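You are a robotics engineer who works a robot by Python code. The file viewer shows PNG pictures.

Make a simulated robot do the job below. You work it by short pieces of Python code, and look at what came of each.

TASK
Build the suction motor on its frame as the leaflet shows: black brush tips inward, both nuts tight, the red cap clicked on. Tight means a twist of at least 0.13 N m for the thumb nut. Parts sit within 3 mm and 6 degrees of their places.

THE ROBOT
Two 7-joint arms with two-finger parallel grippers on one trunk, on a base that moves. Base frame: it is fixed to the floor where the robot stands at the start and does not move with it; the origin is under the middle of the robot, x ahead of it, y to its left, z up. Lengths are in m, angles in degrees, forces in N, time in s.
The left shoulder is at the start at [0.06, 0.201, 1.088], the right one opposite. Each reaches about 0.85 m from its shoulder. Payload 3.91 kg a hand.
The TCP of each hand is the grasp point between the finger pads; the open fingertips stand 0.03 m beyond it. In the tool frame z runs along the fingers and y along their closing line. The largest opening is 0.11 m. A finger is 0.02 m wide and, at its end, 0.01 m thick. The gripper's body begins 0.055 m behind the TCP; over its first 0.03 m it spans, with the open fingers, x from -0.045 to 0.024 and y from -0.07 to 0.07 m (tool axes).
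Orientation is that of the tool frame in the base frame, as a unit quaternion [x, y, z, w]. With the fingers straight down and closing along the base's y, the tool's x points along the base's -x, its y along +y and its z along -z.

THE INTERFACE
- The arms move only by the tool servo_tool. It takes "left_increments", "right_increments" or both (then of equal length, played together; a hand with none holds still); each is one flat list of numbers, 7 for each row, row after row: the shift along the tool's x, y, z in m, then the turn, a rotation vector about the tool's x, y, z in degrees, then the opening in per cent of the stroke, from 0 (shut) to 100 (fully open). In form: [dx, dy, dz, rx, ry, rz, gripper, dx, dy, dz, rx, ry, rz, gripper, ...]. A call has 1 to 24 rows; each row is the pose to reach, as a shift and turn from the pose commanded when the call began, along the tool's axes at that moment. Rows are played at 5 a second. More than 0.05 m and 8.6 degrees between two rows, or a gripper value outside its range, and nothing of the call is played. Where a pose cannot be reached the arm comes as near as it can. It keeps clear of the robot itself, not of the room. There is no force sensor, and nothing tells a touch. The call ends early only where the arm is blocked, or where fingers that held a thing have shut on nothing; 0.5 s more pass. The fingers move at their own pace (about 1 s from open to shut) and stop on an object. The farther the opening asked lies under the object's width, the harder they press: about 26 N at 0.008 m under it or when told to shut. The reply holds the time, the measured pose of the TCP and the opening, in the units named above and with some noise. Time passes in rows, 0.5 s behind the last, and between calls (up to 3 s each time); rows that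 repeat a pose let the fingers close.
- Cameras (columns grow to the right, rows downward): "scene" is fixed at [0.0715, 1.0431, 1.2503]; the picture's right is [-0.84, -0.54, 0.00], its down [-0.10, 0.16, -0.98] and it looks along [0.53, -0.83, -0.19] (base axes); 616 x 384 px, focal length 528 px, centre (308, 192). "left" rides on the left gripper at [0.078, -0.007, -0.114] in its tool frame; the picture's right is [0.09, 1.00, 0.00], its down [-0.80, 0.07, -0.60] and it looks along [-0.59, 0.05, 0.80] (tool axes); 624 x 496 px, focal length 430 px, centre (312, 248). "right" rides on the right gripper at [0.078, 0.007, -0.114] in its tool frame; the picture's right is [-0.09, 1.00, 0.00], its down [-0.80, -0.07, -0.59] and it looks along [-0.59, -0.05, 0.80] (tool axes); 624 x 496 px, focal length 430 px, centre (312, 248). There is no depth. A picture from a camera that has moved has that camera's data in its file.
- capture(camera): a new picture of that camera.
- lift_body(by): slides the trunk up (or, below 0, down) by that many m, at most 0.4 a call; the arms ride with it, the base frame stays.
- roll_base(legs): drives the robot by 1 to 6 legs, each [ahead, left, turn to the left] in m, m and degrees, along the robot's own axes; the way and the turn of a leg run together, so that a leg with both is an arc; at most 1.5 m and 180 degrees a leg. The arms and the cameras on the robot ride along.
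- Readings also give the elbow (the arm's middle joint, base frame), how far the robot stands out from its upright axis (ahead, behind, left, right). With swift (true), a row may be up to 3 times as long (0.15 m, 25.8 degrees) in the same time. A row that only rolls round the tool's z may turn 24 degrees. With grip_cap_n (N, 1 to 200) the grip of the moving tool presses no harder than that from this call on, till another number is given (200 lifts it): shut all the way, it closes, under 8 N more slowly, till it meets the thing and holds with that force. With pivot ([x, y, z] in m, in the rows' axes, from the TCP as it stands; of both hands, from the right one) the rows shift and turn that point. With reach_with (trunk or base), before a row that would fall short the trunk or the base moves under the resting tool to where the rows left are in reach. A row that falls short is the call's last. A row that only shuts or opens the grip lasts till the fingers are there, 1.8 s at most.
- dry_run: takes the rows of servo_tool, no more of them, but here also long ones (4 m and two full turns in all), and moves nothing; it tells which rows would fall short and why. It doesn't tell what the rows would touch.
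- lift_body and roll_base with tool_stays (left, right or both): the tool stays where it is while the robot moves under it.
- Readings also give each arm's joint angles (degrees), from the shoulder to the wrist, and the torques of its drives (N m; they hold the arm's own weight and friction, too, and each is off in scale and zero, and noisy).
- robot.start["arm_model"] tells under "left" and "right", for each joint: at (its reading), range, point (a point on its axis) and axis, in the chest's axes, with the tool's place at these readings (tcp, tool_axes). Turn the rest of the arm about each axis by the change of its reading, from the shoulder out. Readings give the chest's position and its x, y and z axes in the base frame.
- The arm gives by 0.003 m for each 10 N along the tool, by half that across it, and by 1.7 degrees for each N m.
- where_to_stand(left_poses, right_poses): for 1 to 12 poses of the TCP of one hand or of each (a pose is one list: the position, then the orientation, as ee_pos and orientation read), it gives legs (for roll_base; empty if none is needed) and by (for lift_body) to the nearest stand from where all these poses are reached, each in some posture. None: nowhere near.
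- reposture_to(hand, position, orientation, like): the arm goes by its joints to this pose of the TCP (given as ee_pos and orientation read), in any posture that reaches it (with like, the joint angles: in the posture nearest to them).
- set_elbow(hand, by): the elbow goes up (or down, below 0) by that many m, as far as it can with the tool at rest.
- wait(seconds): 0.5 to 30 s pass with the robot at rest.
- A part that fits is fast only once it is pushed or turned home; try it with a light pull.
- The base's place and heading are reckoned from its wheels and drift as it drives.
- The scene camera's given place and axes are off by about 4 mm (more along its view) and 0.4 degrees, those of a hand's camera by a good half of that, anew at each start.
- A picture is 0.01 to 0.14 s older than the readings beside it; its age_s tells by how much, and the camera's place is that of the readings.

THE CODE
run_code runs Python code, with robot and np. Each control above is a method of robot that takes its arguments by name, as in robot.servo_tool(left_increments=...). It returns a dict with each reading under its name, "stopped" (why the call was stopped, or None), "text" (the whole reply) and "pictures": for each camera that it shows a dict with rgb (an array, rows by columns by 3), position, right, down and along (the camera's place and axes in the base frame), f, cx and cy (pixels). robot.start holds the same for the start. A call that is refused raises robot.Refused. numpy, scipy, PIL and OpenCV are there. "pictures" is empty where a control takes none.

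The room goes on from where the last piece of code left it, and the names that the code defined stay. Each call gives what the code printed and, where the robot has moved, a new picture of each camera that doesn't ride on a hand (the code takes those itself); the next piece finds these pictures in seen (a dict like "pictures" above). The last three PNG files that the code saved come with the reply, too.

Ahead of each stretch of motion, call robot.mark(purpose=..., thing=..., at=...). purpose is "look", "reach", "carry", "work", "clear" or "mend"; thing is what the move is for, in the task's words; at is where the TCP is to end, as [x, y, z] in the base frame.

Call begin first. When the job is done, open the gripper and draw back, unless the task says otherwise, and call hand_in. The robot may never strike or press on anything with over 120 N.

Request:
begin()

```text
The code runs in /workdir/runs/start0.
time: 0.0
left_ee_pos: [0.3082, 0.3234, 1.2436]
left_orientation: [-0.001, 1.0, -0.001, -0.001]
left_width: 0.1101
left_joint angles: [17.3, -11.0, 15.5, 91.7, -17.3, 97.8, -4.6]
left_joint torques: [-0.83, -5.03, 2.0, -6.17, -0.02, 0.02, -0.07]
left_elbow: [-0.0019, 0.2964, 1.4045]
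right_ee_pos: [0.3769, -0.0109, 1.1853]
right_orientation: [0.0, 1.0, -0.001, 0.0]
right_width: 0.1102
right_joint angles: [91.1, -48.9, 94.4, 85.7, 28.8, 91.2, 4.8]
right_joint torques: [-2.03, 8.54, -2.82, -5.79, 0.01, 0.02, 0.02]
right_elbow: [0.065, -0.0389, 1.3833]
trunk travel left (down, up): [-0.532, 0.058]
robot x, y, heading: [-0.0016, -0.0002, 0.5]
stands out: [0.422, 0.287, 0.393, 0.287]
chest position: [0.0017, 0.0017, 1.0886]
chest axes: [[1.0, 0.0, -0.0009], [0.0, 1.0, -0.001], [0.0009, 0.001, 1.0]]
at 0 s; pictures: scene
```

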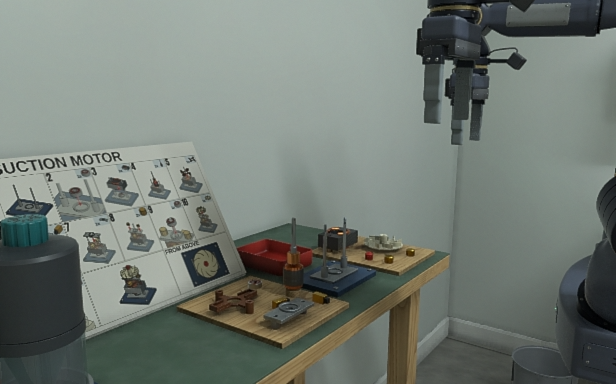

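```python
from PIL import Image
import json
print({k:v for k,v in robot.start.items() if k not in('pictures','text')})
P={}
for c in ['scene','left','right']:
    r=robot.capture(camera=c)
    p=r['pictures'][c];P[c]=p
    print(c,{k:v for k,v in p.items() if k!='rgb'})
    im=Image.fromarray(p['rgb']); im.resize((im.width*2,im.height*2),Image.LANCZOS).save(c+'.png')
print(r['text'])
```

```text
{'stopped': None, 'time': 0.0, 'left_ee_pos': [0.3082, 0.3234, 1.2436], 'left_orientation': [-0.001, 1.0, -0.001, -0.001], 'left_width': 0.1101, 'left_joint angles': [17.3, -11.0, 15.5, 91.7, -17.3, 97.8, -4.6], 'left_joint torques': [-0.83, -5.03, 2.0, -6.17, -0.02, 0.02, -0.07], 'left_elbow': [-0.0019, 0.2964, 1.4045], 'right_ee_pos': [0.3769, -0.0109, 1.1853], 'right_orientation': [0.0, 1.0, -0.001, 0.0], 'right_width': 0.1102, 'right_joint angles': [91.1, -48.9, 94.4, 85.7, 28.8, 91.2, 4.8], 'right_joint torques': [-2.03, 8.54, -2.82, -5.79, 0.01, 0.02, 0.02], 'right_elbow': [0.065, -0.0389, 1.3833], 'trunk travel left (down, up)': [-0.532, 0.058], 'robot x, y, heading': [-0.0016, -0.0002, 0.5], 'stands out': [0.422, 0.287, 0.393, 0.287], 'chest position': [0.0017, 0.0017, 1.0886], 'chest axes': [[1.0, 0.0, -0.0009], [0.0, 1.0, -0.001], [0.0009, 0.001, 1.0]], 'arm_model': {'left': {'at': [17.35, -10.99, 15.53, 91.68, -17.28, 97.81, -4.61], 'range': [[-129.0, 129.0], [-84.0, 118.0], [-147.0, 147.0], [2.0, 152.0], [-164.0, 164.0], [-115.0, 115.0], [-172.0, 172.0]], 'point': [[0.0592, 0.1453, -0.1508], [0.059, 0.2003, 0.0005], [0.0405, 0.2289, 0.096], [-0.0027, 0.2957, 0.3188], [0.0959, 0.3036, 0.3325], [0.3053, 0.3205, 0.3615], [0.3054, 0.3206, 0.2915]], 'axis': [[-0.0008, 0.342, 0.9397], [-0.2978, 0.897, -0.3267], [0.1828, -0.2823, -0.9418], [-0.0362, 0.9553, -0.2934], [-0.9874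, -0.0794, -0.1368], [-0.0803, 0.9968, 0.0009], [-0.0008, -0.001, 1.0]], 'slides': [False, False, False, False, False, False, False], 'tcp': [0.3055, 0.3207, 0.1565], 'tool_axes': [[-1.0, 0.0, -0.0008], [0.0, 1.0, 0.001], [0.0008, 0.001, -1.0]]}, 'right': {'at': [91.14, -48.94, 94.38, 85.7, 28.76, 91.25, 4.84], 'range': [[-129.0, 129.0], [-84.0, 118.0], [-147.0, 147.0], [2.0, 152.0], [-164.0, 164.0], [-115.0, 115.0], [-172.0, 172.0]], 'point': [[0.0592, -0.1472, -0.1511], [0.059, -0.2025, 0.0001], [0.0605, -0.1536, 0.0889], [0.0639, -0.0396, 0.2962], [0.1633, -0.0311, 0.2985], [0.3747, -0.0133, 0.3033], [0.3748, -0.0132, 0.2333]], 'axis': [[0.0008, 0.3439, -0.939], [0.9998, -0.0187, -0.006], [0.0143, 0.4821, 0.876], [-0.0629, 0.8748, -0.4804], [0.9962, 0.0843, 0.023], [-0.0843, 0.9964, 0.0008], [0.0011, 0.0009, -1.0]], 'slides': [False, False, False, False, False, False, False], 'tcp': [0.3749, -0.0131, 0.0983], 'tool_axes': [[-1.0, 0.0001, -0.0011], [0.0001, 1.0, 0.0009], [0.0011, 0.0009, -1.0]]}}}
scene {'position': array([0.0715, 1.0431, 1.2503]), 'right': array([-0.8406, -0.5416,  0.    ]), 'down': array([-0.1024,  0.159 , -0.9819]), 'along': array([ 0.5318, -0.8254, -0.1891]), 'f': 527.5, 'cx': 308.0, 'cy': 192.0, 'age_s': 0.091}
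left {'position': array([0.2314, 0.3159, 1.3563]), 'right': array([-8.840e-02,  9.961e-01, -6.000e-04]), 'down': array([0.8012, 0.0715, 0.5942]), 'along': array([ 0.5919,  0.052 , -0.8043]), 'f': 429.6, 'cx': 312.0, 'cy': 248.0, 'age_s': 0.038}
right {'position': array([ 0.3004, -0.0025,  1.2988]), 'right': array([8.760e-02, 9.961e-01, 3.000e-04]), 'down': array([ 0.8016, -0.0707,  0.5936]), 'along': array([ 0.5913, -0.0517, -0.8048]), 'f': 429.6, 'cx': 312.0, 'cy': 248.0, 'age_s': 0.025}
taken
at 0 s; pictures: scene.png, left.png, right.png
```

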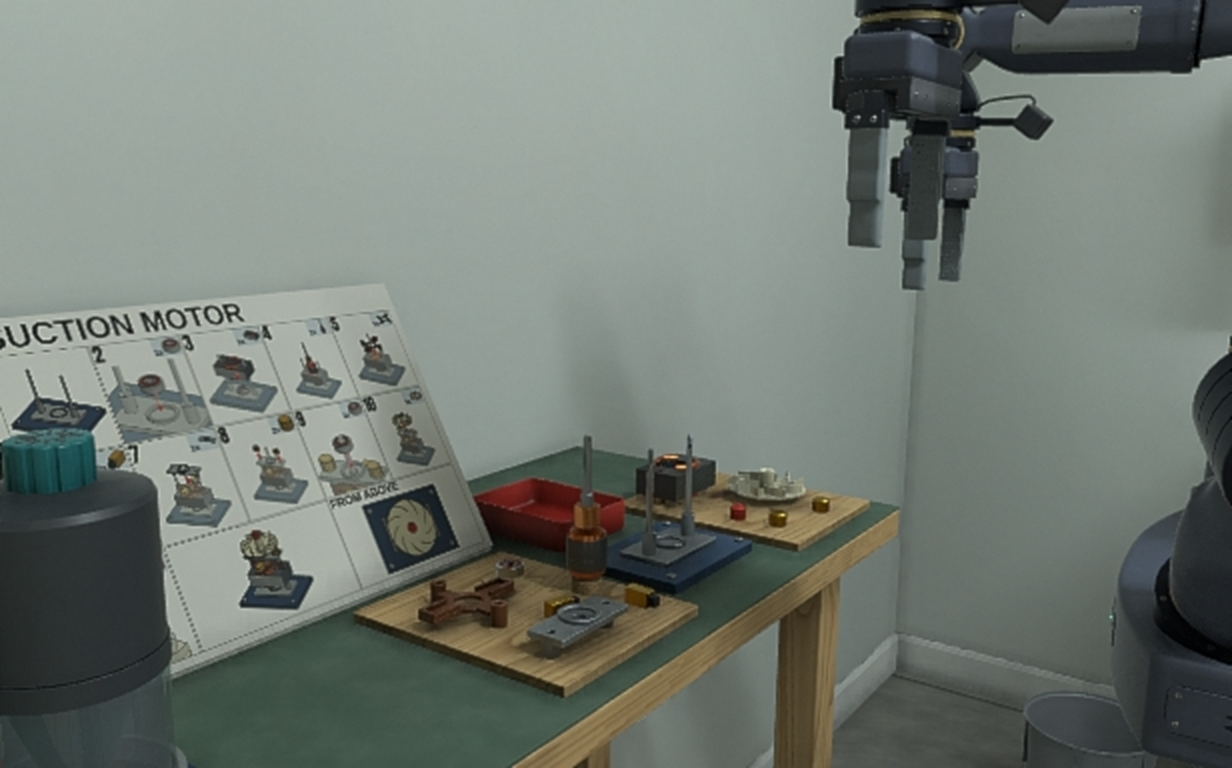

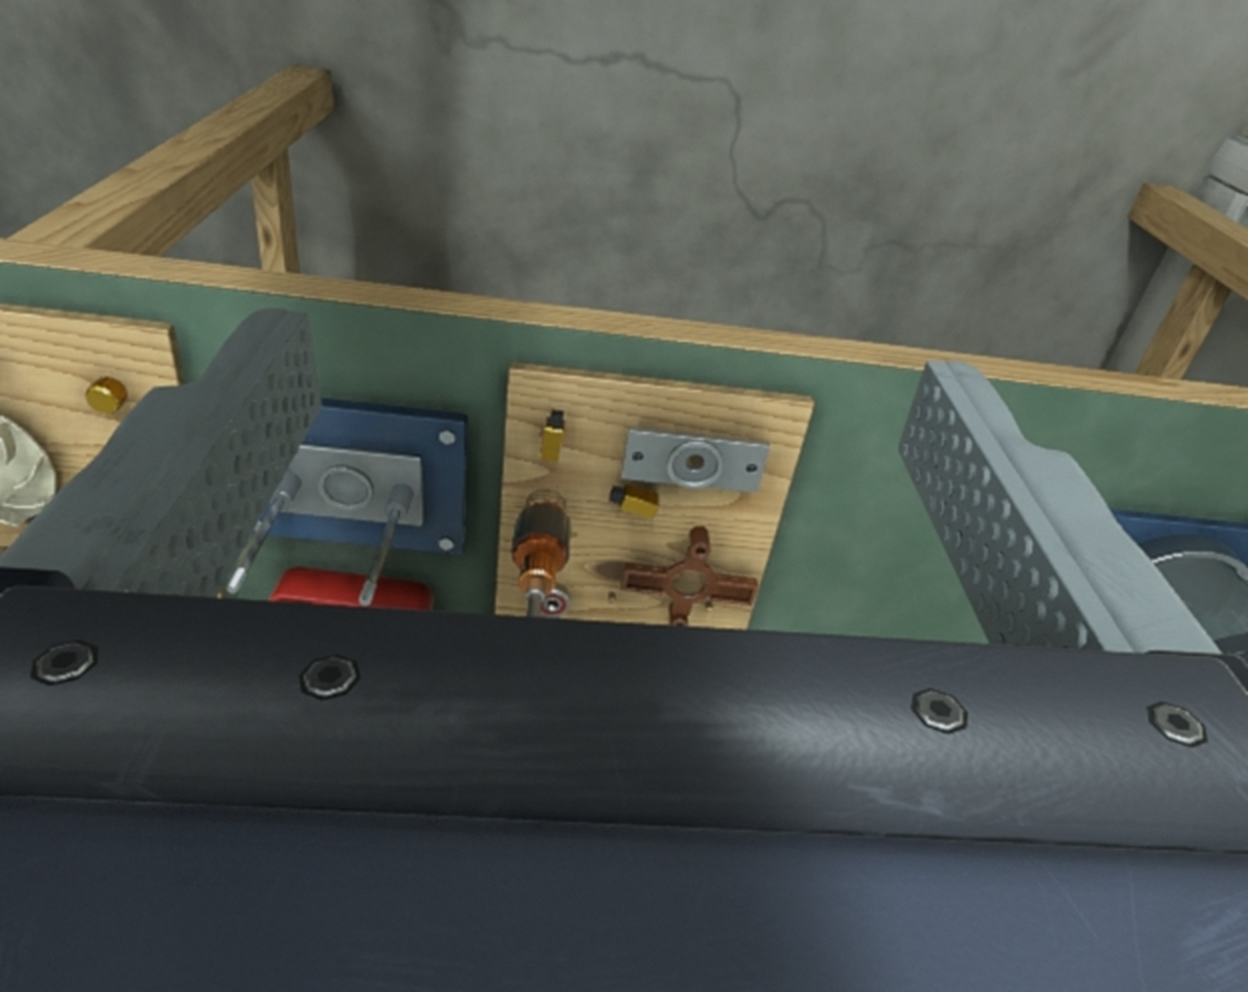

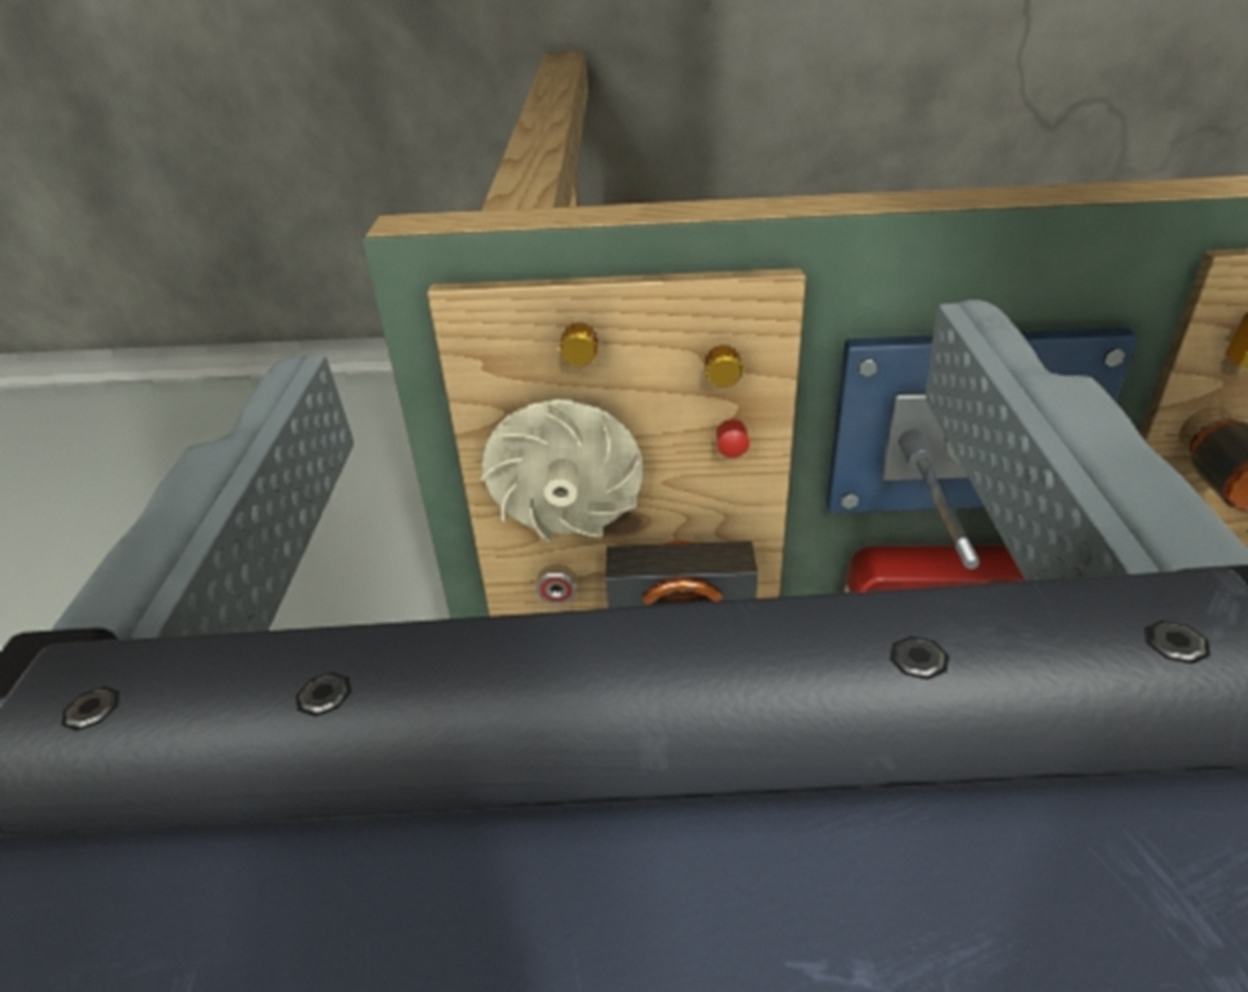

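```python
import cv2
from scipy.spatial.transform import Rotation as R
def cap(c,n=4):
    ps=[robot.capture(camera=c)['pictures'][c] for i in range(n)]
    p=dict(ps[-1]); p['rgb']=np.mean([q['rgb'].astype(float) for q in ps],0)
    for k in ['position','right','down','along']: p[k]=np.mean([q[k] for q in ps],0)
    return p
def crop(p,box,s,name,grid=0,gamma=1.0):
    x0,y0,x1,y1=box
    a=np.clip(p['rgb'][y0:y1,x0:x1].astype(np.float32),0,255)
    a=255*(a/255)**gamma
    a=cv2.resize(a,None,fx=s,fy=s,interpolation=cv2.INTER_CUBIC)
    a=np.clip(a,0,255).astype(np.uint8).copy()
    if grid:
        for x in range((x0//grid+1)*grid,x1,grid):
            X=int((x-x0+.5)*s); cv2.line(a,(X,0),(X,8),(255,255,0),1); cv2.putText(a,str(x),(X-12,20),0,.4,(255,255,0),1)
        for y in range((y0//grid+1)*grid,y1,grid):
            Y=int((y-y0+.5)*s); cv2.line(a,(0,Y),(8,Y),(255,255,0),1); cv2.putText(a,str(y),(10,Y+4),0,.4,(255,255,0),1)
    Image.fromarray(a).save(name)
    return a
S0=cap('scene',10);L0=cap('left',8);R0=cap('right',8)
crop(S0,(0,135,260,345),5,'a.png')
crop(S0,(170,205,450,355),5,'b.png',20)
print(robot.capture(camera='scene')['text'])
```

```text
taken
at 0 s; pictures: a.png, b.png
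```

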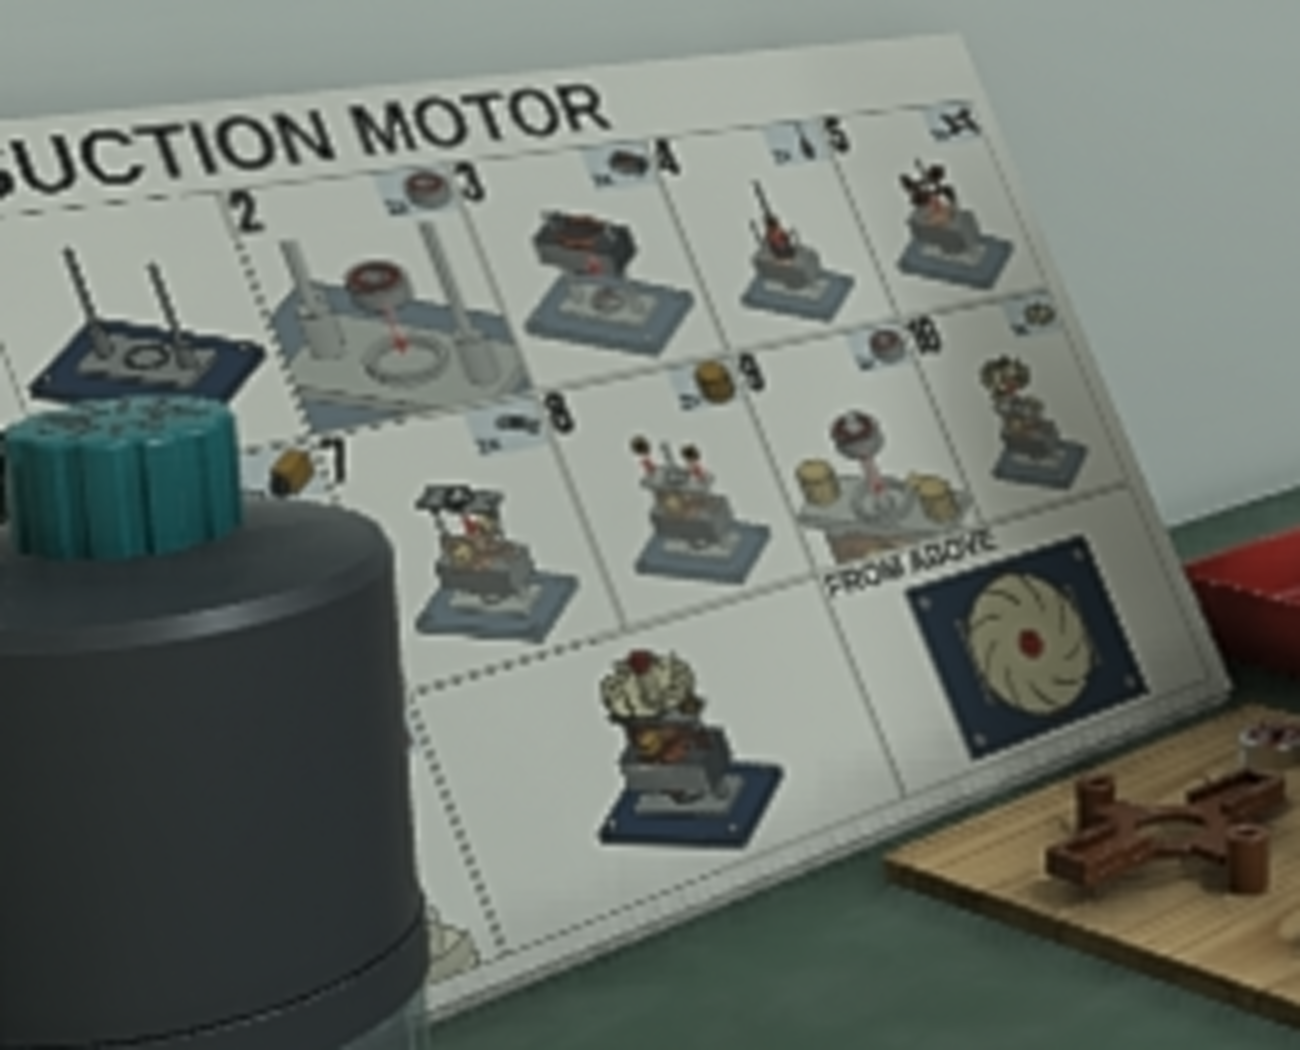

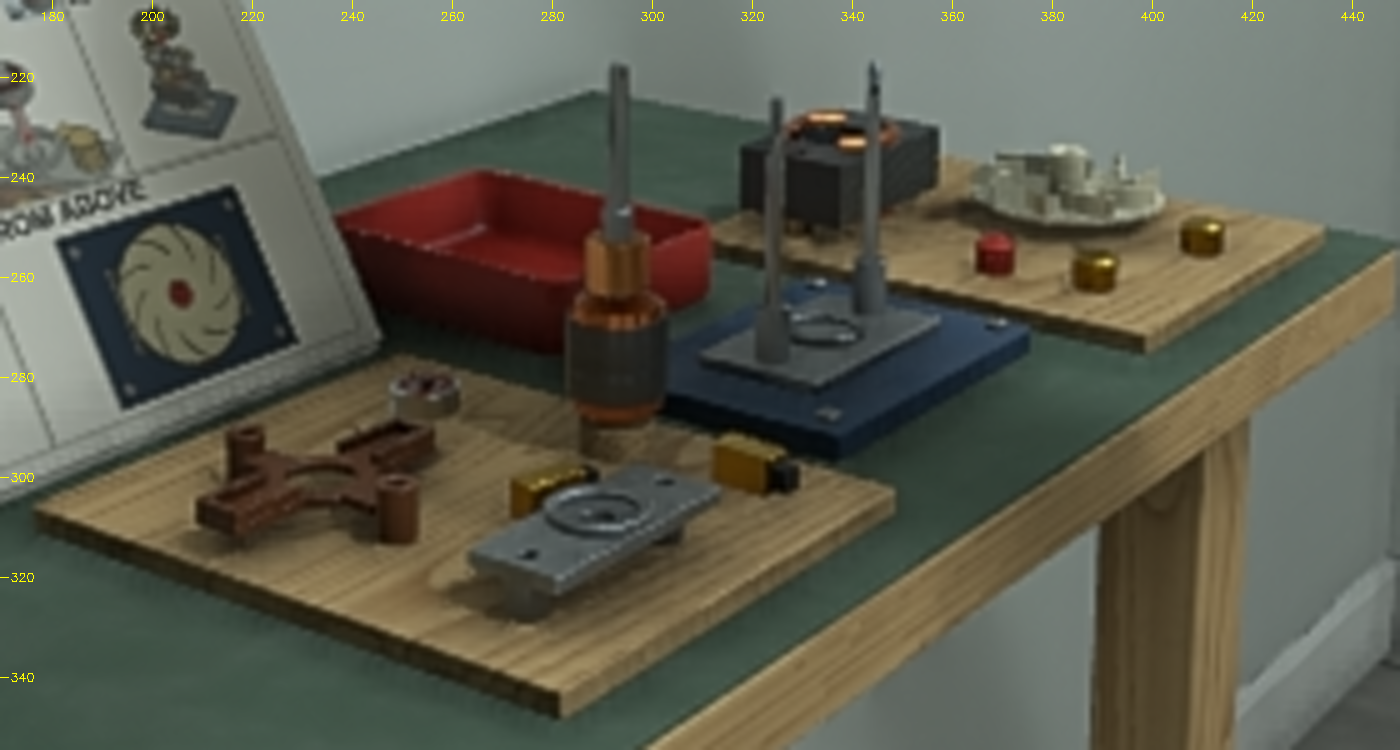

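```python
crop(L0,(230,170,420,320),7,'a.png',10)
crop(L0,(100,180,260,320),7,'b.png',10)
crop(R0,(210,125,420,315),6,'c.png',10)
```

```text
at 0 s; pictures: a.png, b.png, c.png
```

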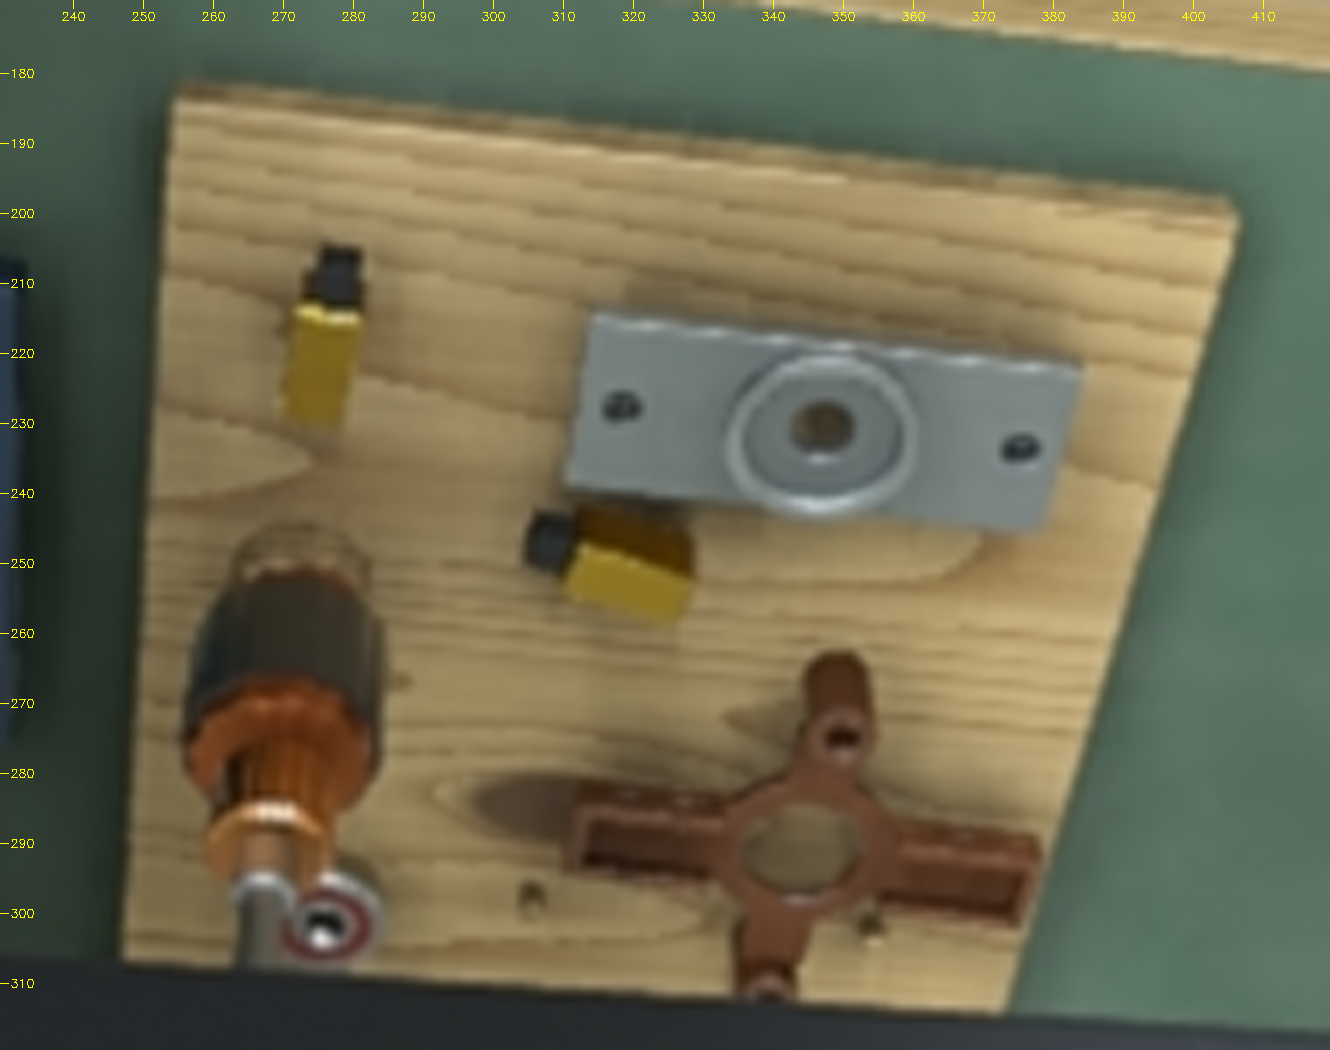

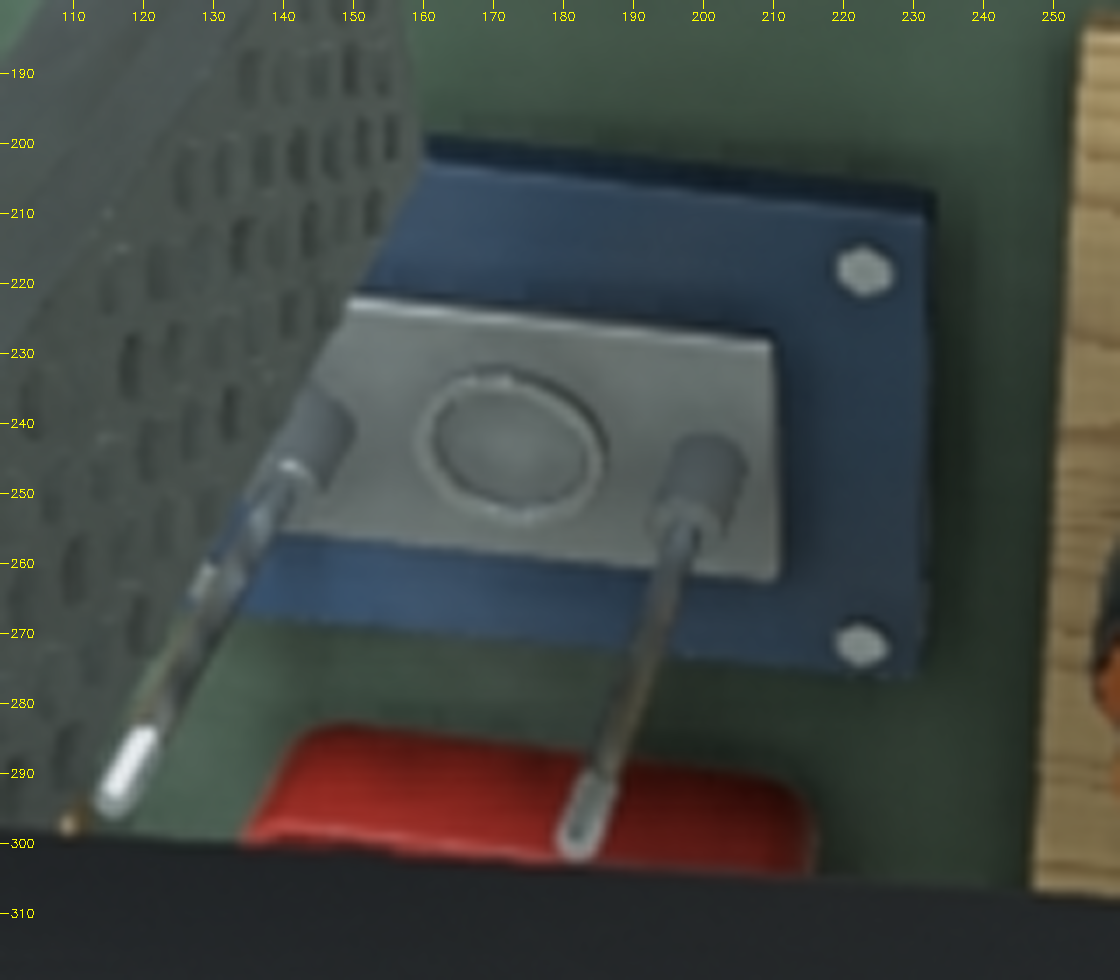

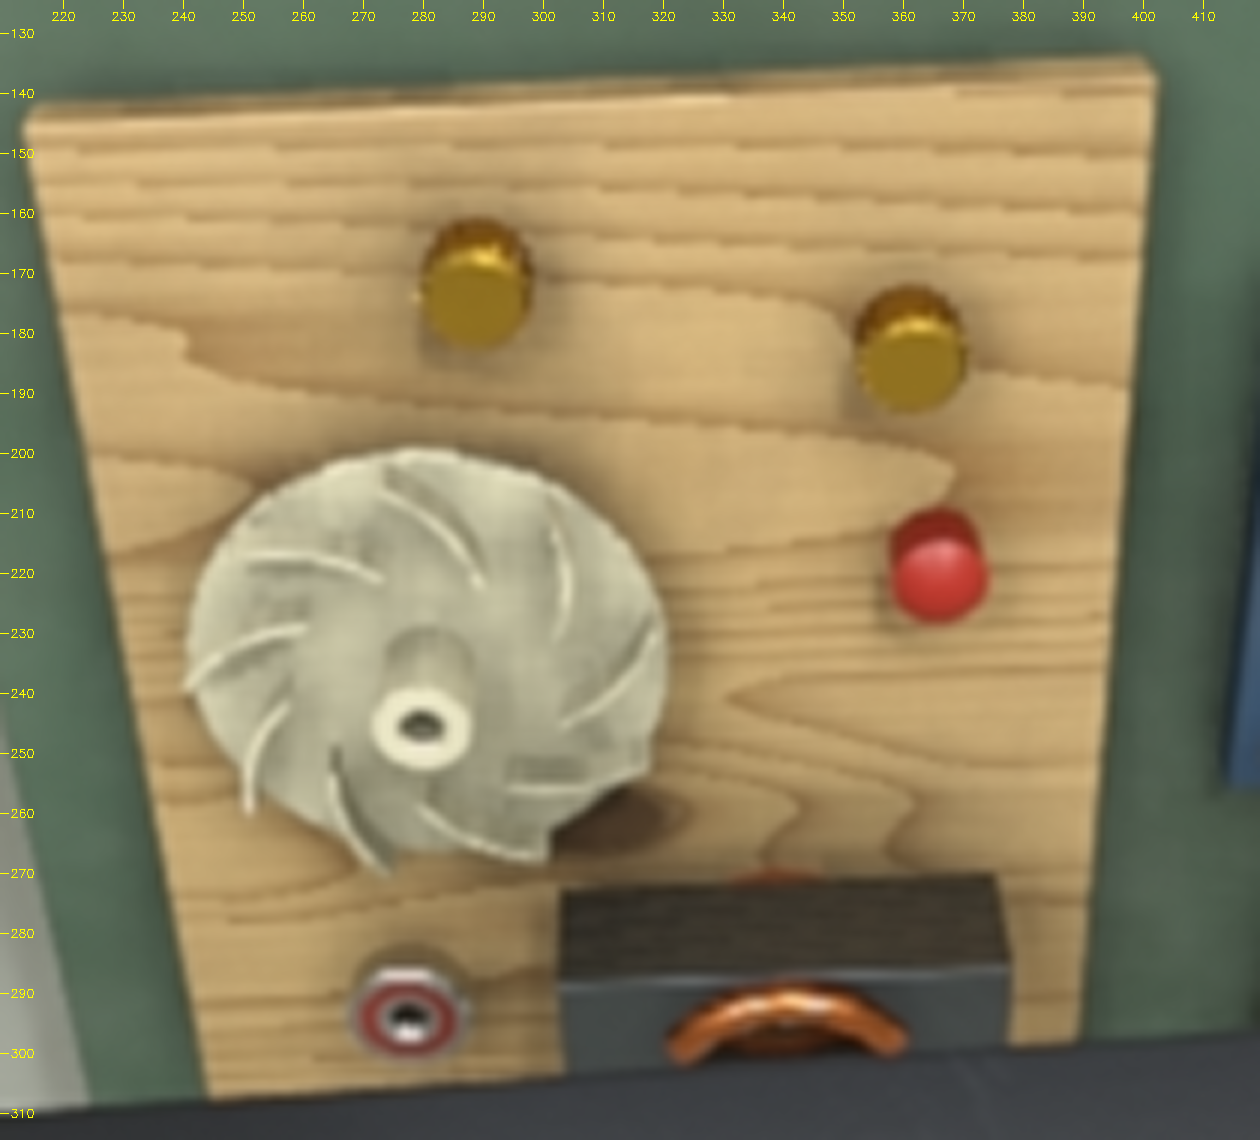

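```python
np.set_printoptions(precision=4,suppress=True,linewidth=150)
def ray(p,u,v):
    d=p['along']+p['right']*(u+.5-p['cx'])/p['f']+p['down']*(v+.5-p['cy'])/p['f']
    return np.array(p['position']),d/np.linalg.norm(d)
def proj(p,X):
    d=np.array(X)-p['position']; z=d@p['along']
    return np.stack([p['cx']-.5+p['f']*(d@p['right'])/z,p['cy']-.5+p['f']*(d@p['down'])/z],-1)
def tri(*obs):
    A=np.zeros((3,3));b=np.zeros(3)
    for p,u,v in obs:
        o,d=ray(p,u,v);M=np.eye(3)-np.outer(d,d);A+=M;b+=M@o
    X=np.linalg.solve(A,b)
    return X,[np.round(proj(p,X)-[u,v],1) for p,u,v in obs]
def onz(p,u,v,z):
    o,d=ray(p,u,v);return o+d*(z-o[2])/d[2]
print('rodL top',tri((S0,324.8,224.5),(L0,182,299.5)))
print('rodR top',tri((S0,344.2,217.5),(L0,115.5,293.5),(R0,485,280.5)))
print('seat',tri((S0,334.5,269.5),(L0,172.5,243.5)))
print('screw nearL',tri((S0,335,287),(L0,223,218.3),(R0,557,178.5)))
print('screw nearR',tri((S0,368.5,269),(R0,433.5,183.5)))
print('screw farR',tri((S0,333,261),(R0,424.5,250.3)))
print('boardL c1',tri((S0,348.5,303),(L0,254.3,184)))
print('boardL c2',tri((S0,281.5,343.5),(L0,406.5,201)))
print('boardR c1',tri((S0,399,271.5),(R0,402.5,137.5)))
print('boardR c2',tri((S0,434,250),(R0,213.5,145.5)))
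print('nut1',tri((S0,388.5,255.5),(R0,361.5,185.5)))
print('nut2',tri((S0,410,249),(R0,288.7,174.5)))
print('cap',tri((S0,368.5,252),(R0,366,221.3)))
print('imp',tri((S0,383.5,234.5),(R0,279.7,245.5)))
print('bearL',tri((S0,254.2,281.3),(L0,276,301.5)))
print('bridge h1',tri((S0,302.5,301),(L0,318.3,227.7)))
print('bridge h2',tri((S0,275.5,315.3),(L0,375.2,233.6)))
print('carrier h1',tri((S0,249.2,300.8),(L0,349.8,274.8)))
print('carrier h2',tri((S0,218.5,290.5),(L0,339.5,312)))
for n,u,v in [('leaf br',246,273),('leaf bl',86,338),('table far',288,223),('table near',449,255)]:
    print(n,onz(S0,u,v,.96))
```

```text
rodL top (array([0.5784, 0.1985, 0.9978]), [array([-1. , -0.9]), array([-0.4, -2.2])])
rodR top (array([0.5716, 0.1307, 1.0005]), [array([-0.2, -1.8]), array([ 3.3, -2.9]), array([-2.8,  0.7])])
seat (array([0.5769, 0.1617, 0.8962]), [array([-1. , -0.7]), array([-0.4, -1.8])])
screw nearL (array([0.5327, 0.233 , 0.8931]), [array([-0. , -1.6]), array([ 2.9, -2.1]), array([-3.2,  1.2])])
screw nearR (array([0.5264, 0.1077, 0.8902]), [array([-0.5, -0.3]), array([-0.3, -1.1])])
screw farR (array([0.6134, 0.1036, 0.8912]), [array([-0.7, -0.6]), array([-0.4, -1.6])])
boardL c1 (array([0.4874, 0.267 , 0.8818]), [array([-0.9, -0.6]), array([-0.3, -1.5])])
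boardL c2 (array([0.4941, 0.4592, 0.8845]), [array([-0.5, -0.4]), array([-0.1, -0.7])])
boardR c1 (array([0.474 , 0.0739, 0.8848]), [array([-0.6, -0.4]), array([-0.3, -1.4])])
boardR c2 (array([ 0.4675, -0.1183,  0.8814]), [array([-0.4, -0.2]), array([-0.3, -1. ])])
nut1 (array([0.5169, 0.0306, 0.8998]), [array([-0.4, -0.3]), array([-0.3, -1. ])])
nut2 (array([ 0.498 , -0.0436,  0.8984]), [array([-0.5, -0.3]), array([-0.4, -1.4])])
cap (array([0.562 , 0.0348, 0.9007]), [array([-0.1, -0.1]), array([-0.1, -0.3])])
imp (array([ 0.5725, -0.0618,  0.9173]), [array([-0.7, -0.5]), array([-0.5, -1.8])])
bearL (array([0.6704, 0.302 , 0.8962]), [array([-0.7, -0.7]), array([-0.2, -1.2])])
bridge h1 (array([0.5295, 0.3503, 0.9053]), [array([-0.9, -0.7]), array([-0.3, -1.4])])
bridge h2 (array([0.5316, 0.4231, 0.9065]), [array([-0.7, -0.6]), array([-0.2, -1.1])])
carrier h1 (array([0.602 , 0.4006, 0.9067]), [array([-0.6, -0.6]), array([-0.2, -1. ])])
carrier h2 (array([0.6738, 0.3957, 0.9075]), [array([-0.3, -0.3]), array([-0.1, -0.5])])
leaf br [0.5945 0.4147 0.96  ]
leaf bl [0.6098 0.695  0.96  ]
table far [0.7239 0.1105 0.96  ]
table near [0.3492 0.1442 0.96  ]
at 0 s; pictures: none, as the robot has not moved
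```

```python
for n,u,v in [('leaf br',246,273),('leaf bl',86,338),('table far',288,223),('table near',449,255),('table edge',256,383)]:
    print(n,onz(S0,u,v,.875))
o,d=ray(S0,192,142); print('leaf tr',o+d*(0.255-o[1])/d[1])
for u,v in [(560,258),(600,275),(575,285)]: print('vac',onz(L0,u,v,.89))
print('floor thing',onz(L0,610,100,0),onz(L0,560,170,0), 'legs',onz(L0,165,55,0),onz(L0,568,105,0))
def Q(yaw=0,tilt=0):
    # yaw about base z; tilt: fingers swing forward
    return (R.from_euler('z',yaw,degrees=True)*R.from_euler('y',-tilt,degrees=True)*R.from_quat([0,1,0,0]))
def pose(p,yaw=0,tilt=0): return list(p)+list(Q(yaw,tilt).as_quat())
r=robot.where_to_stand(left_poses=[pose([.67,.30,.92]),pose([.575,.163,.93]),pose([.575,.163,1.17]),pose([.64,.40,.92],90),pose([.53,.29,.92])],right_poses=[pose([.68,.01,.93]),pose([.575,.163,.95]),pose([.575,.163,1.12]),pose([.66,-.07,.92]),pose([.5,-.04,.92])])
print(r['text'])
```

```text
leaf br [0.7476 0.2307 0.875 ]
leaf bl [0.7674 0.593  0.875 ]
table far [ 0.9149 -0.1626  0.875 ]
table near [ 0.4305 -0.119   0.875 ]
table edge [0.4682 0.5514 0.875 ]
leaf tr [0.8637 0.255  1.1444]
vac [0.5621 0.6877 0.89  ]
vac [0.5865 0.7572 0.89  ]
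vac [0.6078 0.7304 0.89  ]
floor thing [0.5748 1.2834 0.    ] [0.8208 1.2311 0.    ] legs [ 0.5647 -0.0892  0.    ] [ 0.6015  1.1594 -0.    ]
legs: [[0.15, 0.075, 0.0]]
by: 0.0
at 0 s; pictures: scene
```

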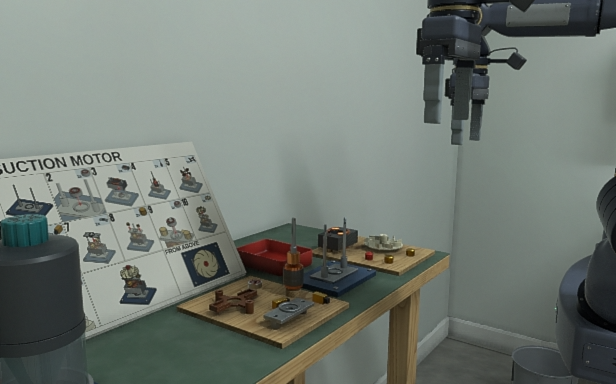

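```python
robot.mark(purpose='reach',thing='suction motor frame and parts',at=[0.428,0.473,1.244])
r=robot.roll_base(legs=[[0.12,0.15,0]])
print(r['text'])
L1=cap('left',6);R1=cap('right',6)
crop(L1,(0,0,624,400),2,'a.png',50);crop(R1,(0,0,624,400),2,'b.png',50)
```

```text
time: 1.9
left_ee_pos: [0.4317, 0.4781, 1.2416]
left_orientation: [0.0, 1.0, -0.002, -0.002]
left_width: 0.1101
left_joint angles: [17.4, -10.9, 15.5, 91.6, -17.2, 97.9, -4.6]
left_joint torques: [-0.74, -5.12, 2.07, -6.49, 0.02, 0.03, -0.05]
left_elbow: [0.1215, 0.4547, 1.4069]
right_ee_pos: [0.5001, 0.1452, 1.1848]
right_orientation: [0.001, 1.0, -0.002, -0.001]
right_width: 0.1102
right_joint angles: [91.2, -49.0, 94.5, 85.7, 28.8, 91.3, 4.9]
right_joint torques: [-2.02, 8.52, -2.83, -5.95, 0.02, 0.08, 0.03]
right_elbow: [0.1856, 0.1172, 1.383]
trunk travel left (down, up): [-0.532, 0.058]
robot x, y, heading: [0.1193, 0.1516, -0.2]
stands out: [0.422, 0.287, 0.394, 0.287]
chest position: [0.1246, 0.1565, 1.0879]
chest axes: [[1.0, -0.0014, -0.0011], [0.0014, 1.0, -0.0013], [0.0011, 0.0013, 1.0]]
at 2 s; pictures: scene, a.png, b.png
```

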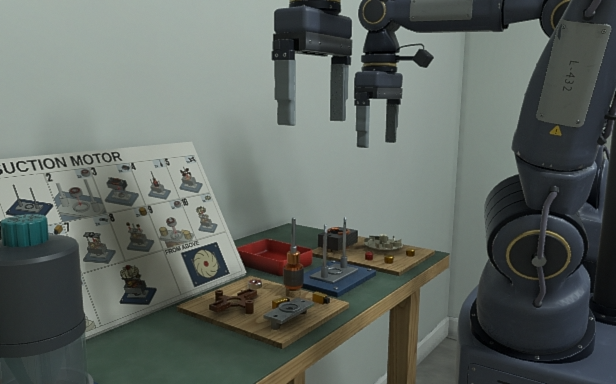

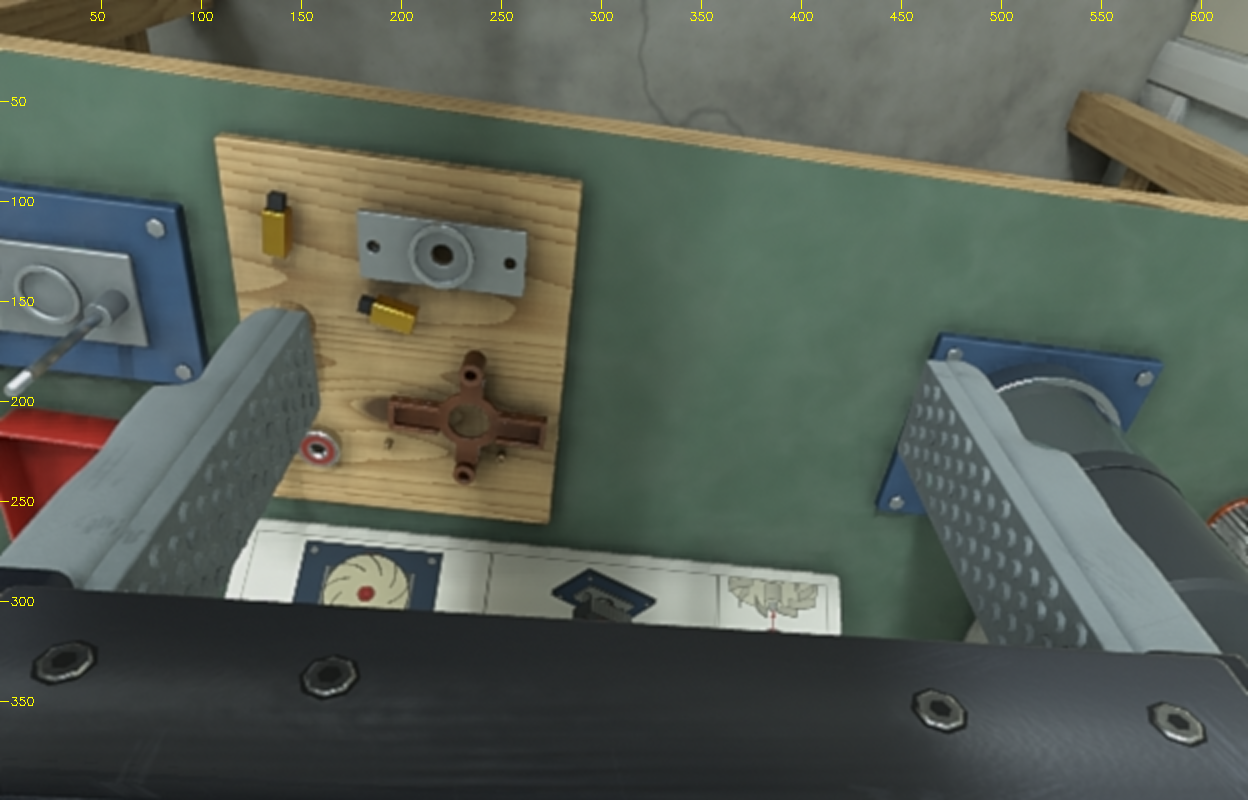

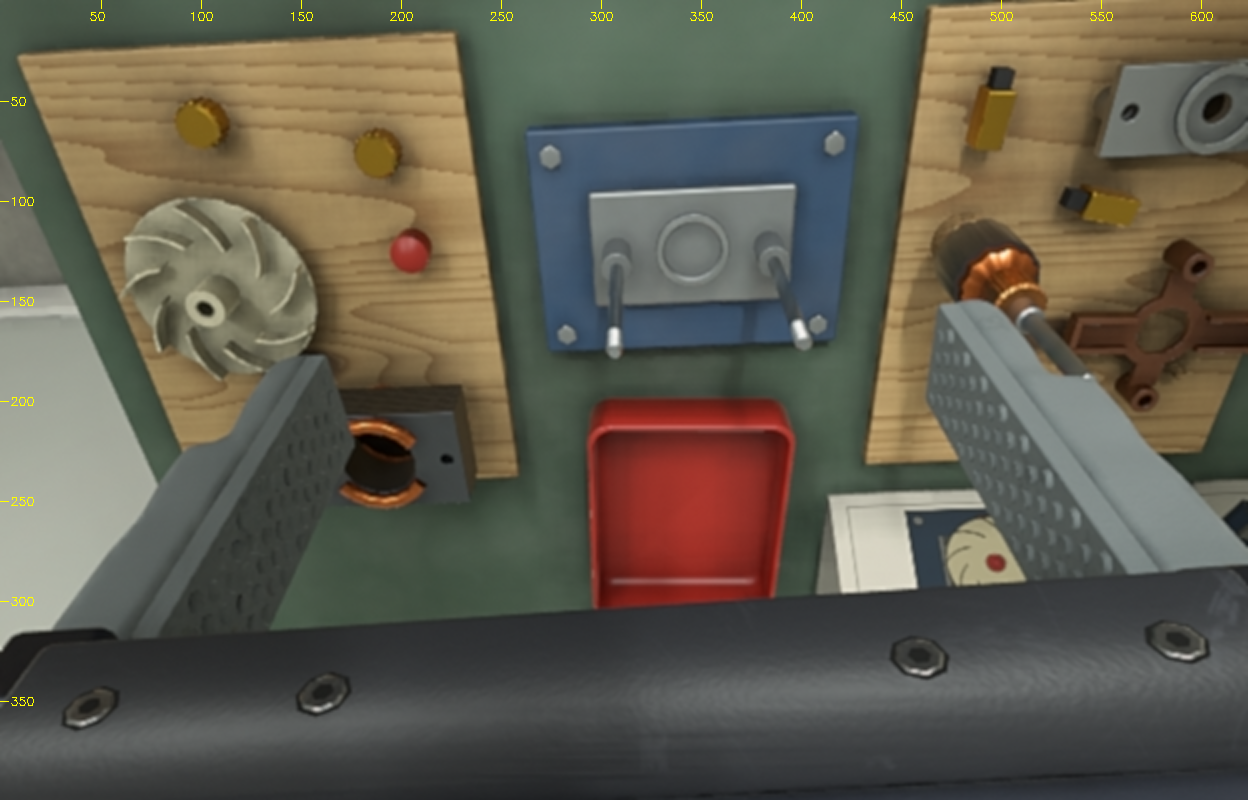

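```python
for i in range(4):
    r=robot.capture(camera='left'); p=r['pictures']['left']
    print([k for k in r.keys()],p['position'],p['along'],p['right'],p['age_s'],p['rgb'][100,300])
print(L1['position'],L1['along'])
import inspect
print([m for m in dir(robot) if not m.startswith('_')])
```

```text
['stopped', 'text', 'taken', 'pictures'] [0.3554 0.4718 1.3567] [ 0.5907  0.0494 -0.8054] [-0.0859  0.9963 -0.0019] 0.029 [64 82 69]
['stopped', 'text', 'taken', 'pictures'] [0.3554 0.4718 1.3567] [ 0.5907  0.0494 -0.8054] [-0.0859  0.9963 -0.0019] 0.029 [70 90 77]
['stopped', 'text', 'taken', 'pictures'] [0.3554 0.4718 1.3567] [ 0.5907  0.0494 -0.8054] [-0.0859  0.9963 -0.0019] 0.029 [72 92 77]
['stopped', 'text', 'taken', 'pictures'] [0.3554 0.4718 1.3567] [ 0.5907  0.0494 -0.8054] [-0.0859  0.9963 -0.0019] 0.029 [72 91 77]
[0.3554 0.4718 1.3567] [ 0.5907  0.0494 -0.8054]
['Refused', 'start']
at 2 s; pictures: none, as the robot has not moved
```

```python
from scipy.spatial.transform import Slerp
def camR(p):
    M=np.stack([p['right'],p['down'],p['along']],1);U,_,Vt=np.linalg.svd(M);return U@Vt
def nomR(s):
    a=np.radians(5.05)*s; t=np.radians(36.47)
    right=np.array([np.sin(a),np.cos(a),0]); h=np.array([-np.cos(a),np.sin(a),0])
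    along=h*np.sin(t)+np.array([0,0,1])*np.cos(t)
    return np.stack([right,np.cross(along,right),along],1)
NOM={'left':(np.array([.078,-.007,-.114]),nomR(1)),'right':(np.array([.078,.007,-.114]),nomR(-1))}
def toolpose(h,p):
    t,Rc=NOM[h];Rt=camR(p)@Rc.T
    return p['position']-Rt@t,R.from_matrix(Rt)
def ypr(Rt):
    return (Rt*R.from_quat([0,1,0,0]).inv()).as_euler('zyx',degrees=True)
CMD={'left':toolpose('left',L1),'right':toolpose('right',R1)}
GR={'left':100.,'right':100.}
for h in CMD: print(CMD[h][0],ypr(CMD[h][1]))
for h,p in(('left',L0),('right',R0)): a,b=toolpose(h,p);print(a,ypr(b))
V={}; LOG=[]; LAST={}
def reg(n,h,p):
    p['hand']=h;p['raw']={k:np.array(p[k]) for k in['position','right','down','along']};p['tp']=toolpose(h,p['raw']);V[n]=p;return p
reg('L1','left',L1);reg('R1','right',R1)
def look(n,h=None,show=None,k=6):
    h=h or {'L':'left','R':'right'}[n[0]]
    p=reg(n,h,cap(h,k));p['cmd']=CMD[h]
    if LAST: p['rd']=(np.array(LAST[h+'_ee_pos']),np.array(LAST[h+'_orientation']),LAST[h+'_width'])
    if 'applycal' in globals(): applycal(p)
    print(n,'tool',p['tp'][0],ypr(p['tp'][1]).round(2),'cmd',CMD[h][0],ypr(CMD[h][1]).round(2),'rd',p.get('rd'))
    if show: crop(p,(0,0,624,340),2,show,50)
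    return p
def plan(h,wps,v=.035,w=7.):
    # wps: (pos,Rot,opening in m or None); returns sampler over s in[0,1] and rows needed
    P=[CMD[h][0]];Rs=[CMD[h][1]];G=[GR[h]]
    for wp in wps:
        P.append(np.array(wp[0],float));Rs.append(wp[1] if wp[1] is not None else Rs[-1]);G.append(G[-1] if len(wp)<3 or wp[2] is None else wp[2]/.11*100)
    c=[max(np.linalg.norm(P[i+1]-P[i])/(wps[i][3] if len(wps[i])>3 else v),np.degrees((Rs[i].inv()*Rs[i+1]).magnitude())/w,.3) for i in range(len(wps))]
    T=np.r_[0,np.cumsum(c)];sl=Slerp(T,R.concatenate(Rs));P=np.array(P)
    def f(s):
        t=min(s*T[-1],T[-1]);return np.array([np.interp(t,T,P[:,k]) for k in range(3)]),sl(t),float(np.interp(t,T,G))
    return f,T[-1]
def send(seq,dry=False,**kw):
    n=len(next(iter(seq.values())));r=None
    for i0 in range(0,n,24):
        a={}
        for h,s in seq.items():
            p0,R0_=CMD[h];rows=[]
            for p,Rr,g in s[i0:i0+24]:
                rows+=list(R0_.inv().apply(p-p0))+list((R0_.inv()*Rr).as_rotvec(degrees=True))+[min(100,max(0,g))]
            a[h+'_increments']=[float(x) for x in rows]
        if dry: r=robot.dry_run(**a);print(r['text']);return r
        r=robot.servo_tool(**a,**kw);LAST.clear();LAST.update({k:v for k,v in r.items() if k!='pictures'});LOG.append(dict(LAST))
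        for h,s in seq.items():
            p,Rr,g=s[i0:i0+24][-1];CMD[h]=(p,Rr);GR[h]=g
        if r['stopped']: print('STOPPED',r['text']);return r
    for h in seq: print('t',r['time'],h,r[h+'_ee_pos'],'w',r[h+'_width'],'q',r[h+'_joint angles'],'tau',r[h+'_joint torques'])
    return r
def go(left=None,right=None,v=.035,w=7.,dry=False,**kw):
    pl={h:plan(h,x,v,w) for h,x in(('left',left),('right',right)) if x}
    need=max(c for f,c in pl.values())
    if need<=1.01: sp=np.array([1.])
    else:
        n=int(np.ceil(need+1.0)); sp=np.ones(n);sp[0]=.5;sp[-1]=.5
    s=np.cumsum(sp)/sp.sum()
    return send({h:[f(x) for x in s] for h,(f,c) in pl.items()},dry,**kw)
def grip(h,wd,**kw):
    return send({h:[(CMD[h][0],CMD[h][1],wd/.11*100)]},**kw)
a=dict(left=[([.655,.44,1.16],Q(0,30))],right=[([.62,-.04,1.11],Q(0))])
go(**a,dry=True)
robot.mark(purpose='look',thing='leaflet',at=[.655,.44,1.16])
r=go(**a);print(r['text'],r['pictures'].keys())
look('L2');look('R2',show='b.png')
Image.fromarray(crop(V['L2'],(0,0,624,330),2.5,'a.png')[::-1,::-1]).save('a.png')
```

```text
[0.4332 0.4784 1.2425] [-0.1201  0.1104 -0.1201]
[0.501  0.1451 1.1853] [-0.0627  0.0982 -0.1229]
[0.3094 0.3229 1.2423] [ 0.0216  0.0124 -0.0373]
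[ 0.3783 -0.0094  1.1847] [0.0246 0.0561 0.024 ]
every row is in reach
t 4.7 left [0.653, 0.439, 1.1609] w 0.1101 q [13.0, 10.7, 16.8, 92.5, -29.1, 49.9, 11.0] tau [-3.26, -10.08, 2.86, -6.6, -0.03, -0.42, -0.09]
t 4.7 right [0.619, -0.0406, 1.1078] w 0.1102 q [126.0, -47.5, 101.8, 82.3, 27.4, 79.3, -20.0] tau [-4.07, 9.74, -2.53, -5.83, 0.04, 0.04, 0.02]
time: 4.7
left_ee_pos: [0.653, 0.439, 1.1609]
left_orientation: [0.0, 0.966, 0.0, 0.258]
left_width: 0.1101
left_joint angles: [13.0, 10.7, 16.8, 92.5, -29.1, 49.9, 11.0]
left_joint torques: [-3.26, -10.08, 2.86, -6.6, -0.03, -0.42, -0.09]
left_elbow: [0.2448, 0.4828, 1.3951]
right_ee_pos: [0.619, -0.0406, 1.1078]
right_orientation: [0.001, 1.0, -0.001, -0.001]
right_width: 0.1102
right_joint angles: [126.0, -47.5, 101.8, 82.3, 27.4, 79.3, -20.0]
right_joint torques: [-4.07, 9.74, -2.53, -5.83, 0.04, 0.04, 0.02]
right_elbow: [0.3316, 0.064, 1.3709]
left joints allow a turn about the tool's z of: [190.0, -160.0]
right joints allow a turn about the tool's z of: [210.0, -160.0]
trunk travel left (down, up): [-0.532, 0.058]
robot x, y, heading: [0.1192, 0.1515, -0.2]
stands out: [0.553, 0.287, 0.396, 0.297]
chest position: [0.1254, 0.1553, 1.0872]
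chest axes: [[1.0, -0.0014, -0.0018], [0.0014, 1.0, -0.0006], [0.0018, 0.0006, 1.0]] dict_keys([])
L2 tool [0.6538 0.4381 1.1595] [ -0.03 -29.97   0.03] cmd [0.655 0.44  1.16 ] [  0. -30.   0.] rd (array([0.653 , 0.439 , 1.1609]), array([0.   , 0.966, 0.   , 0.258]), 0.1101)
R2 tool [ 0.6219 -0.04    1.1069] [-0.06  0.02 -0.1 ] cmd [ 0.62 -0.04  1.11] [0. 0. 0.] rd (array([ 0.619 , -0.0406,  1.1078]), array([ 0.001,  1.   , -0.001, -0.001]), 0.1102)
at 5 s; pictures: scene, b.png, a.png
```

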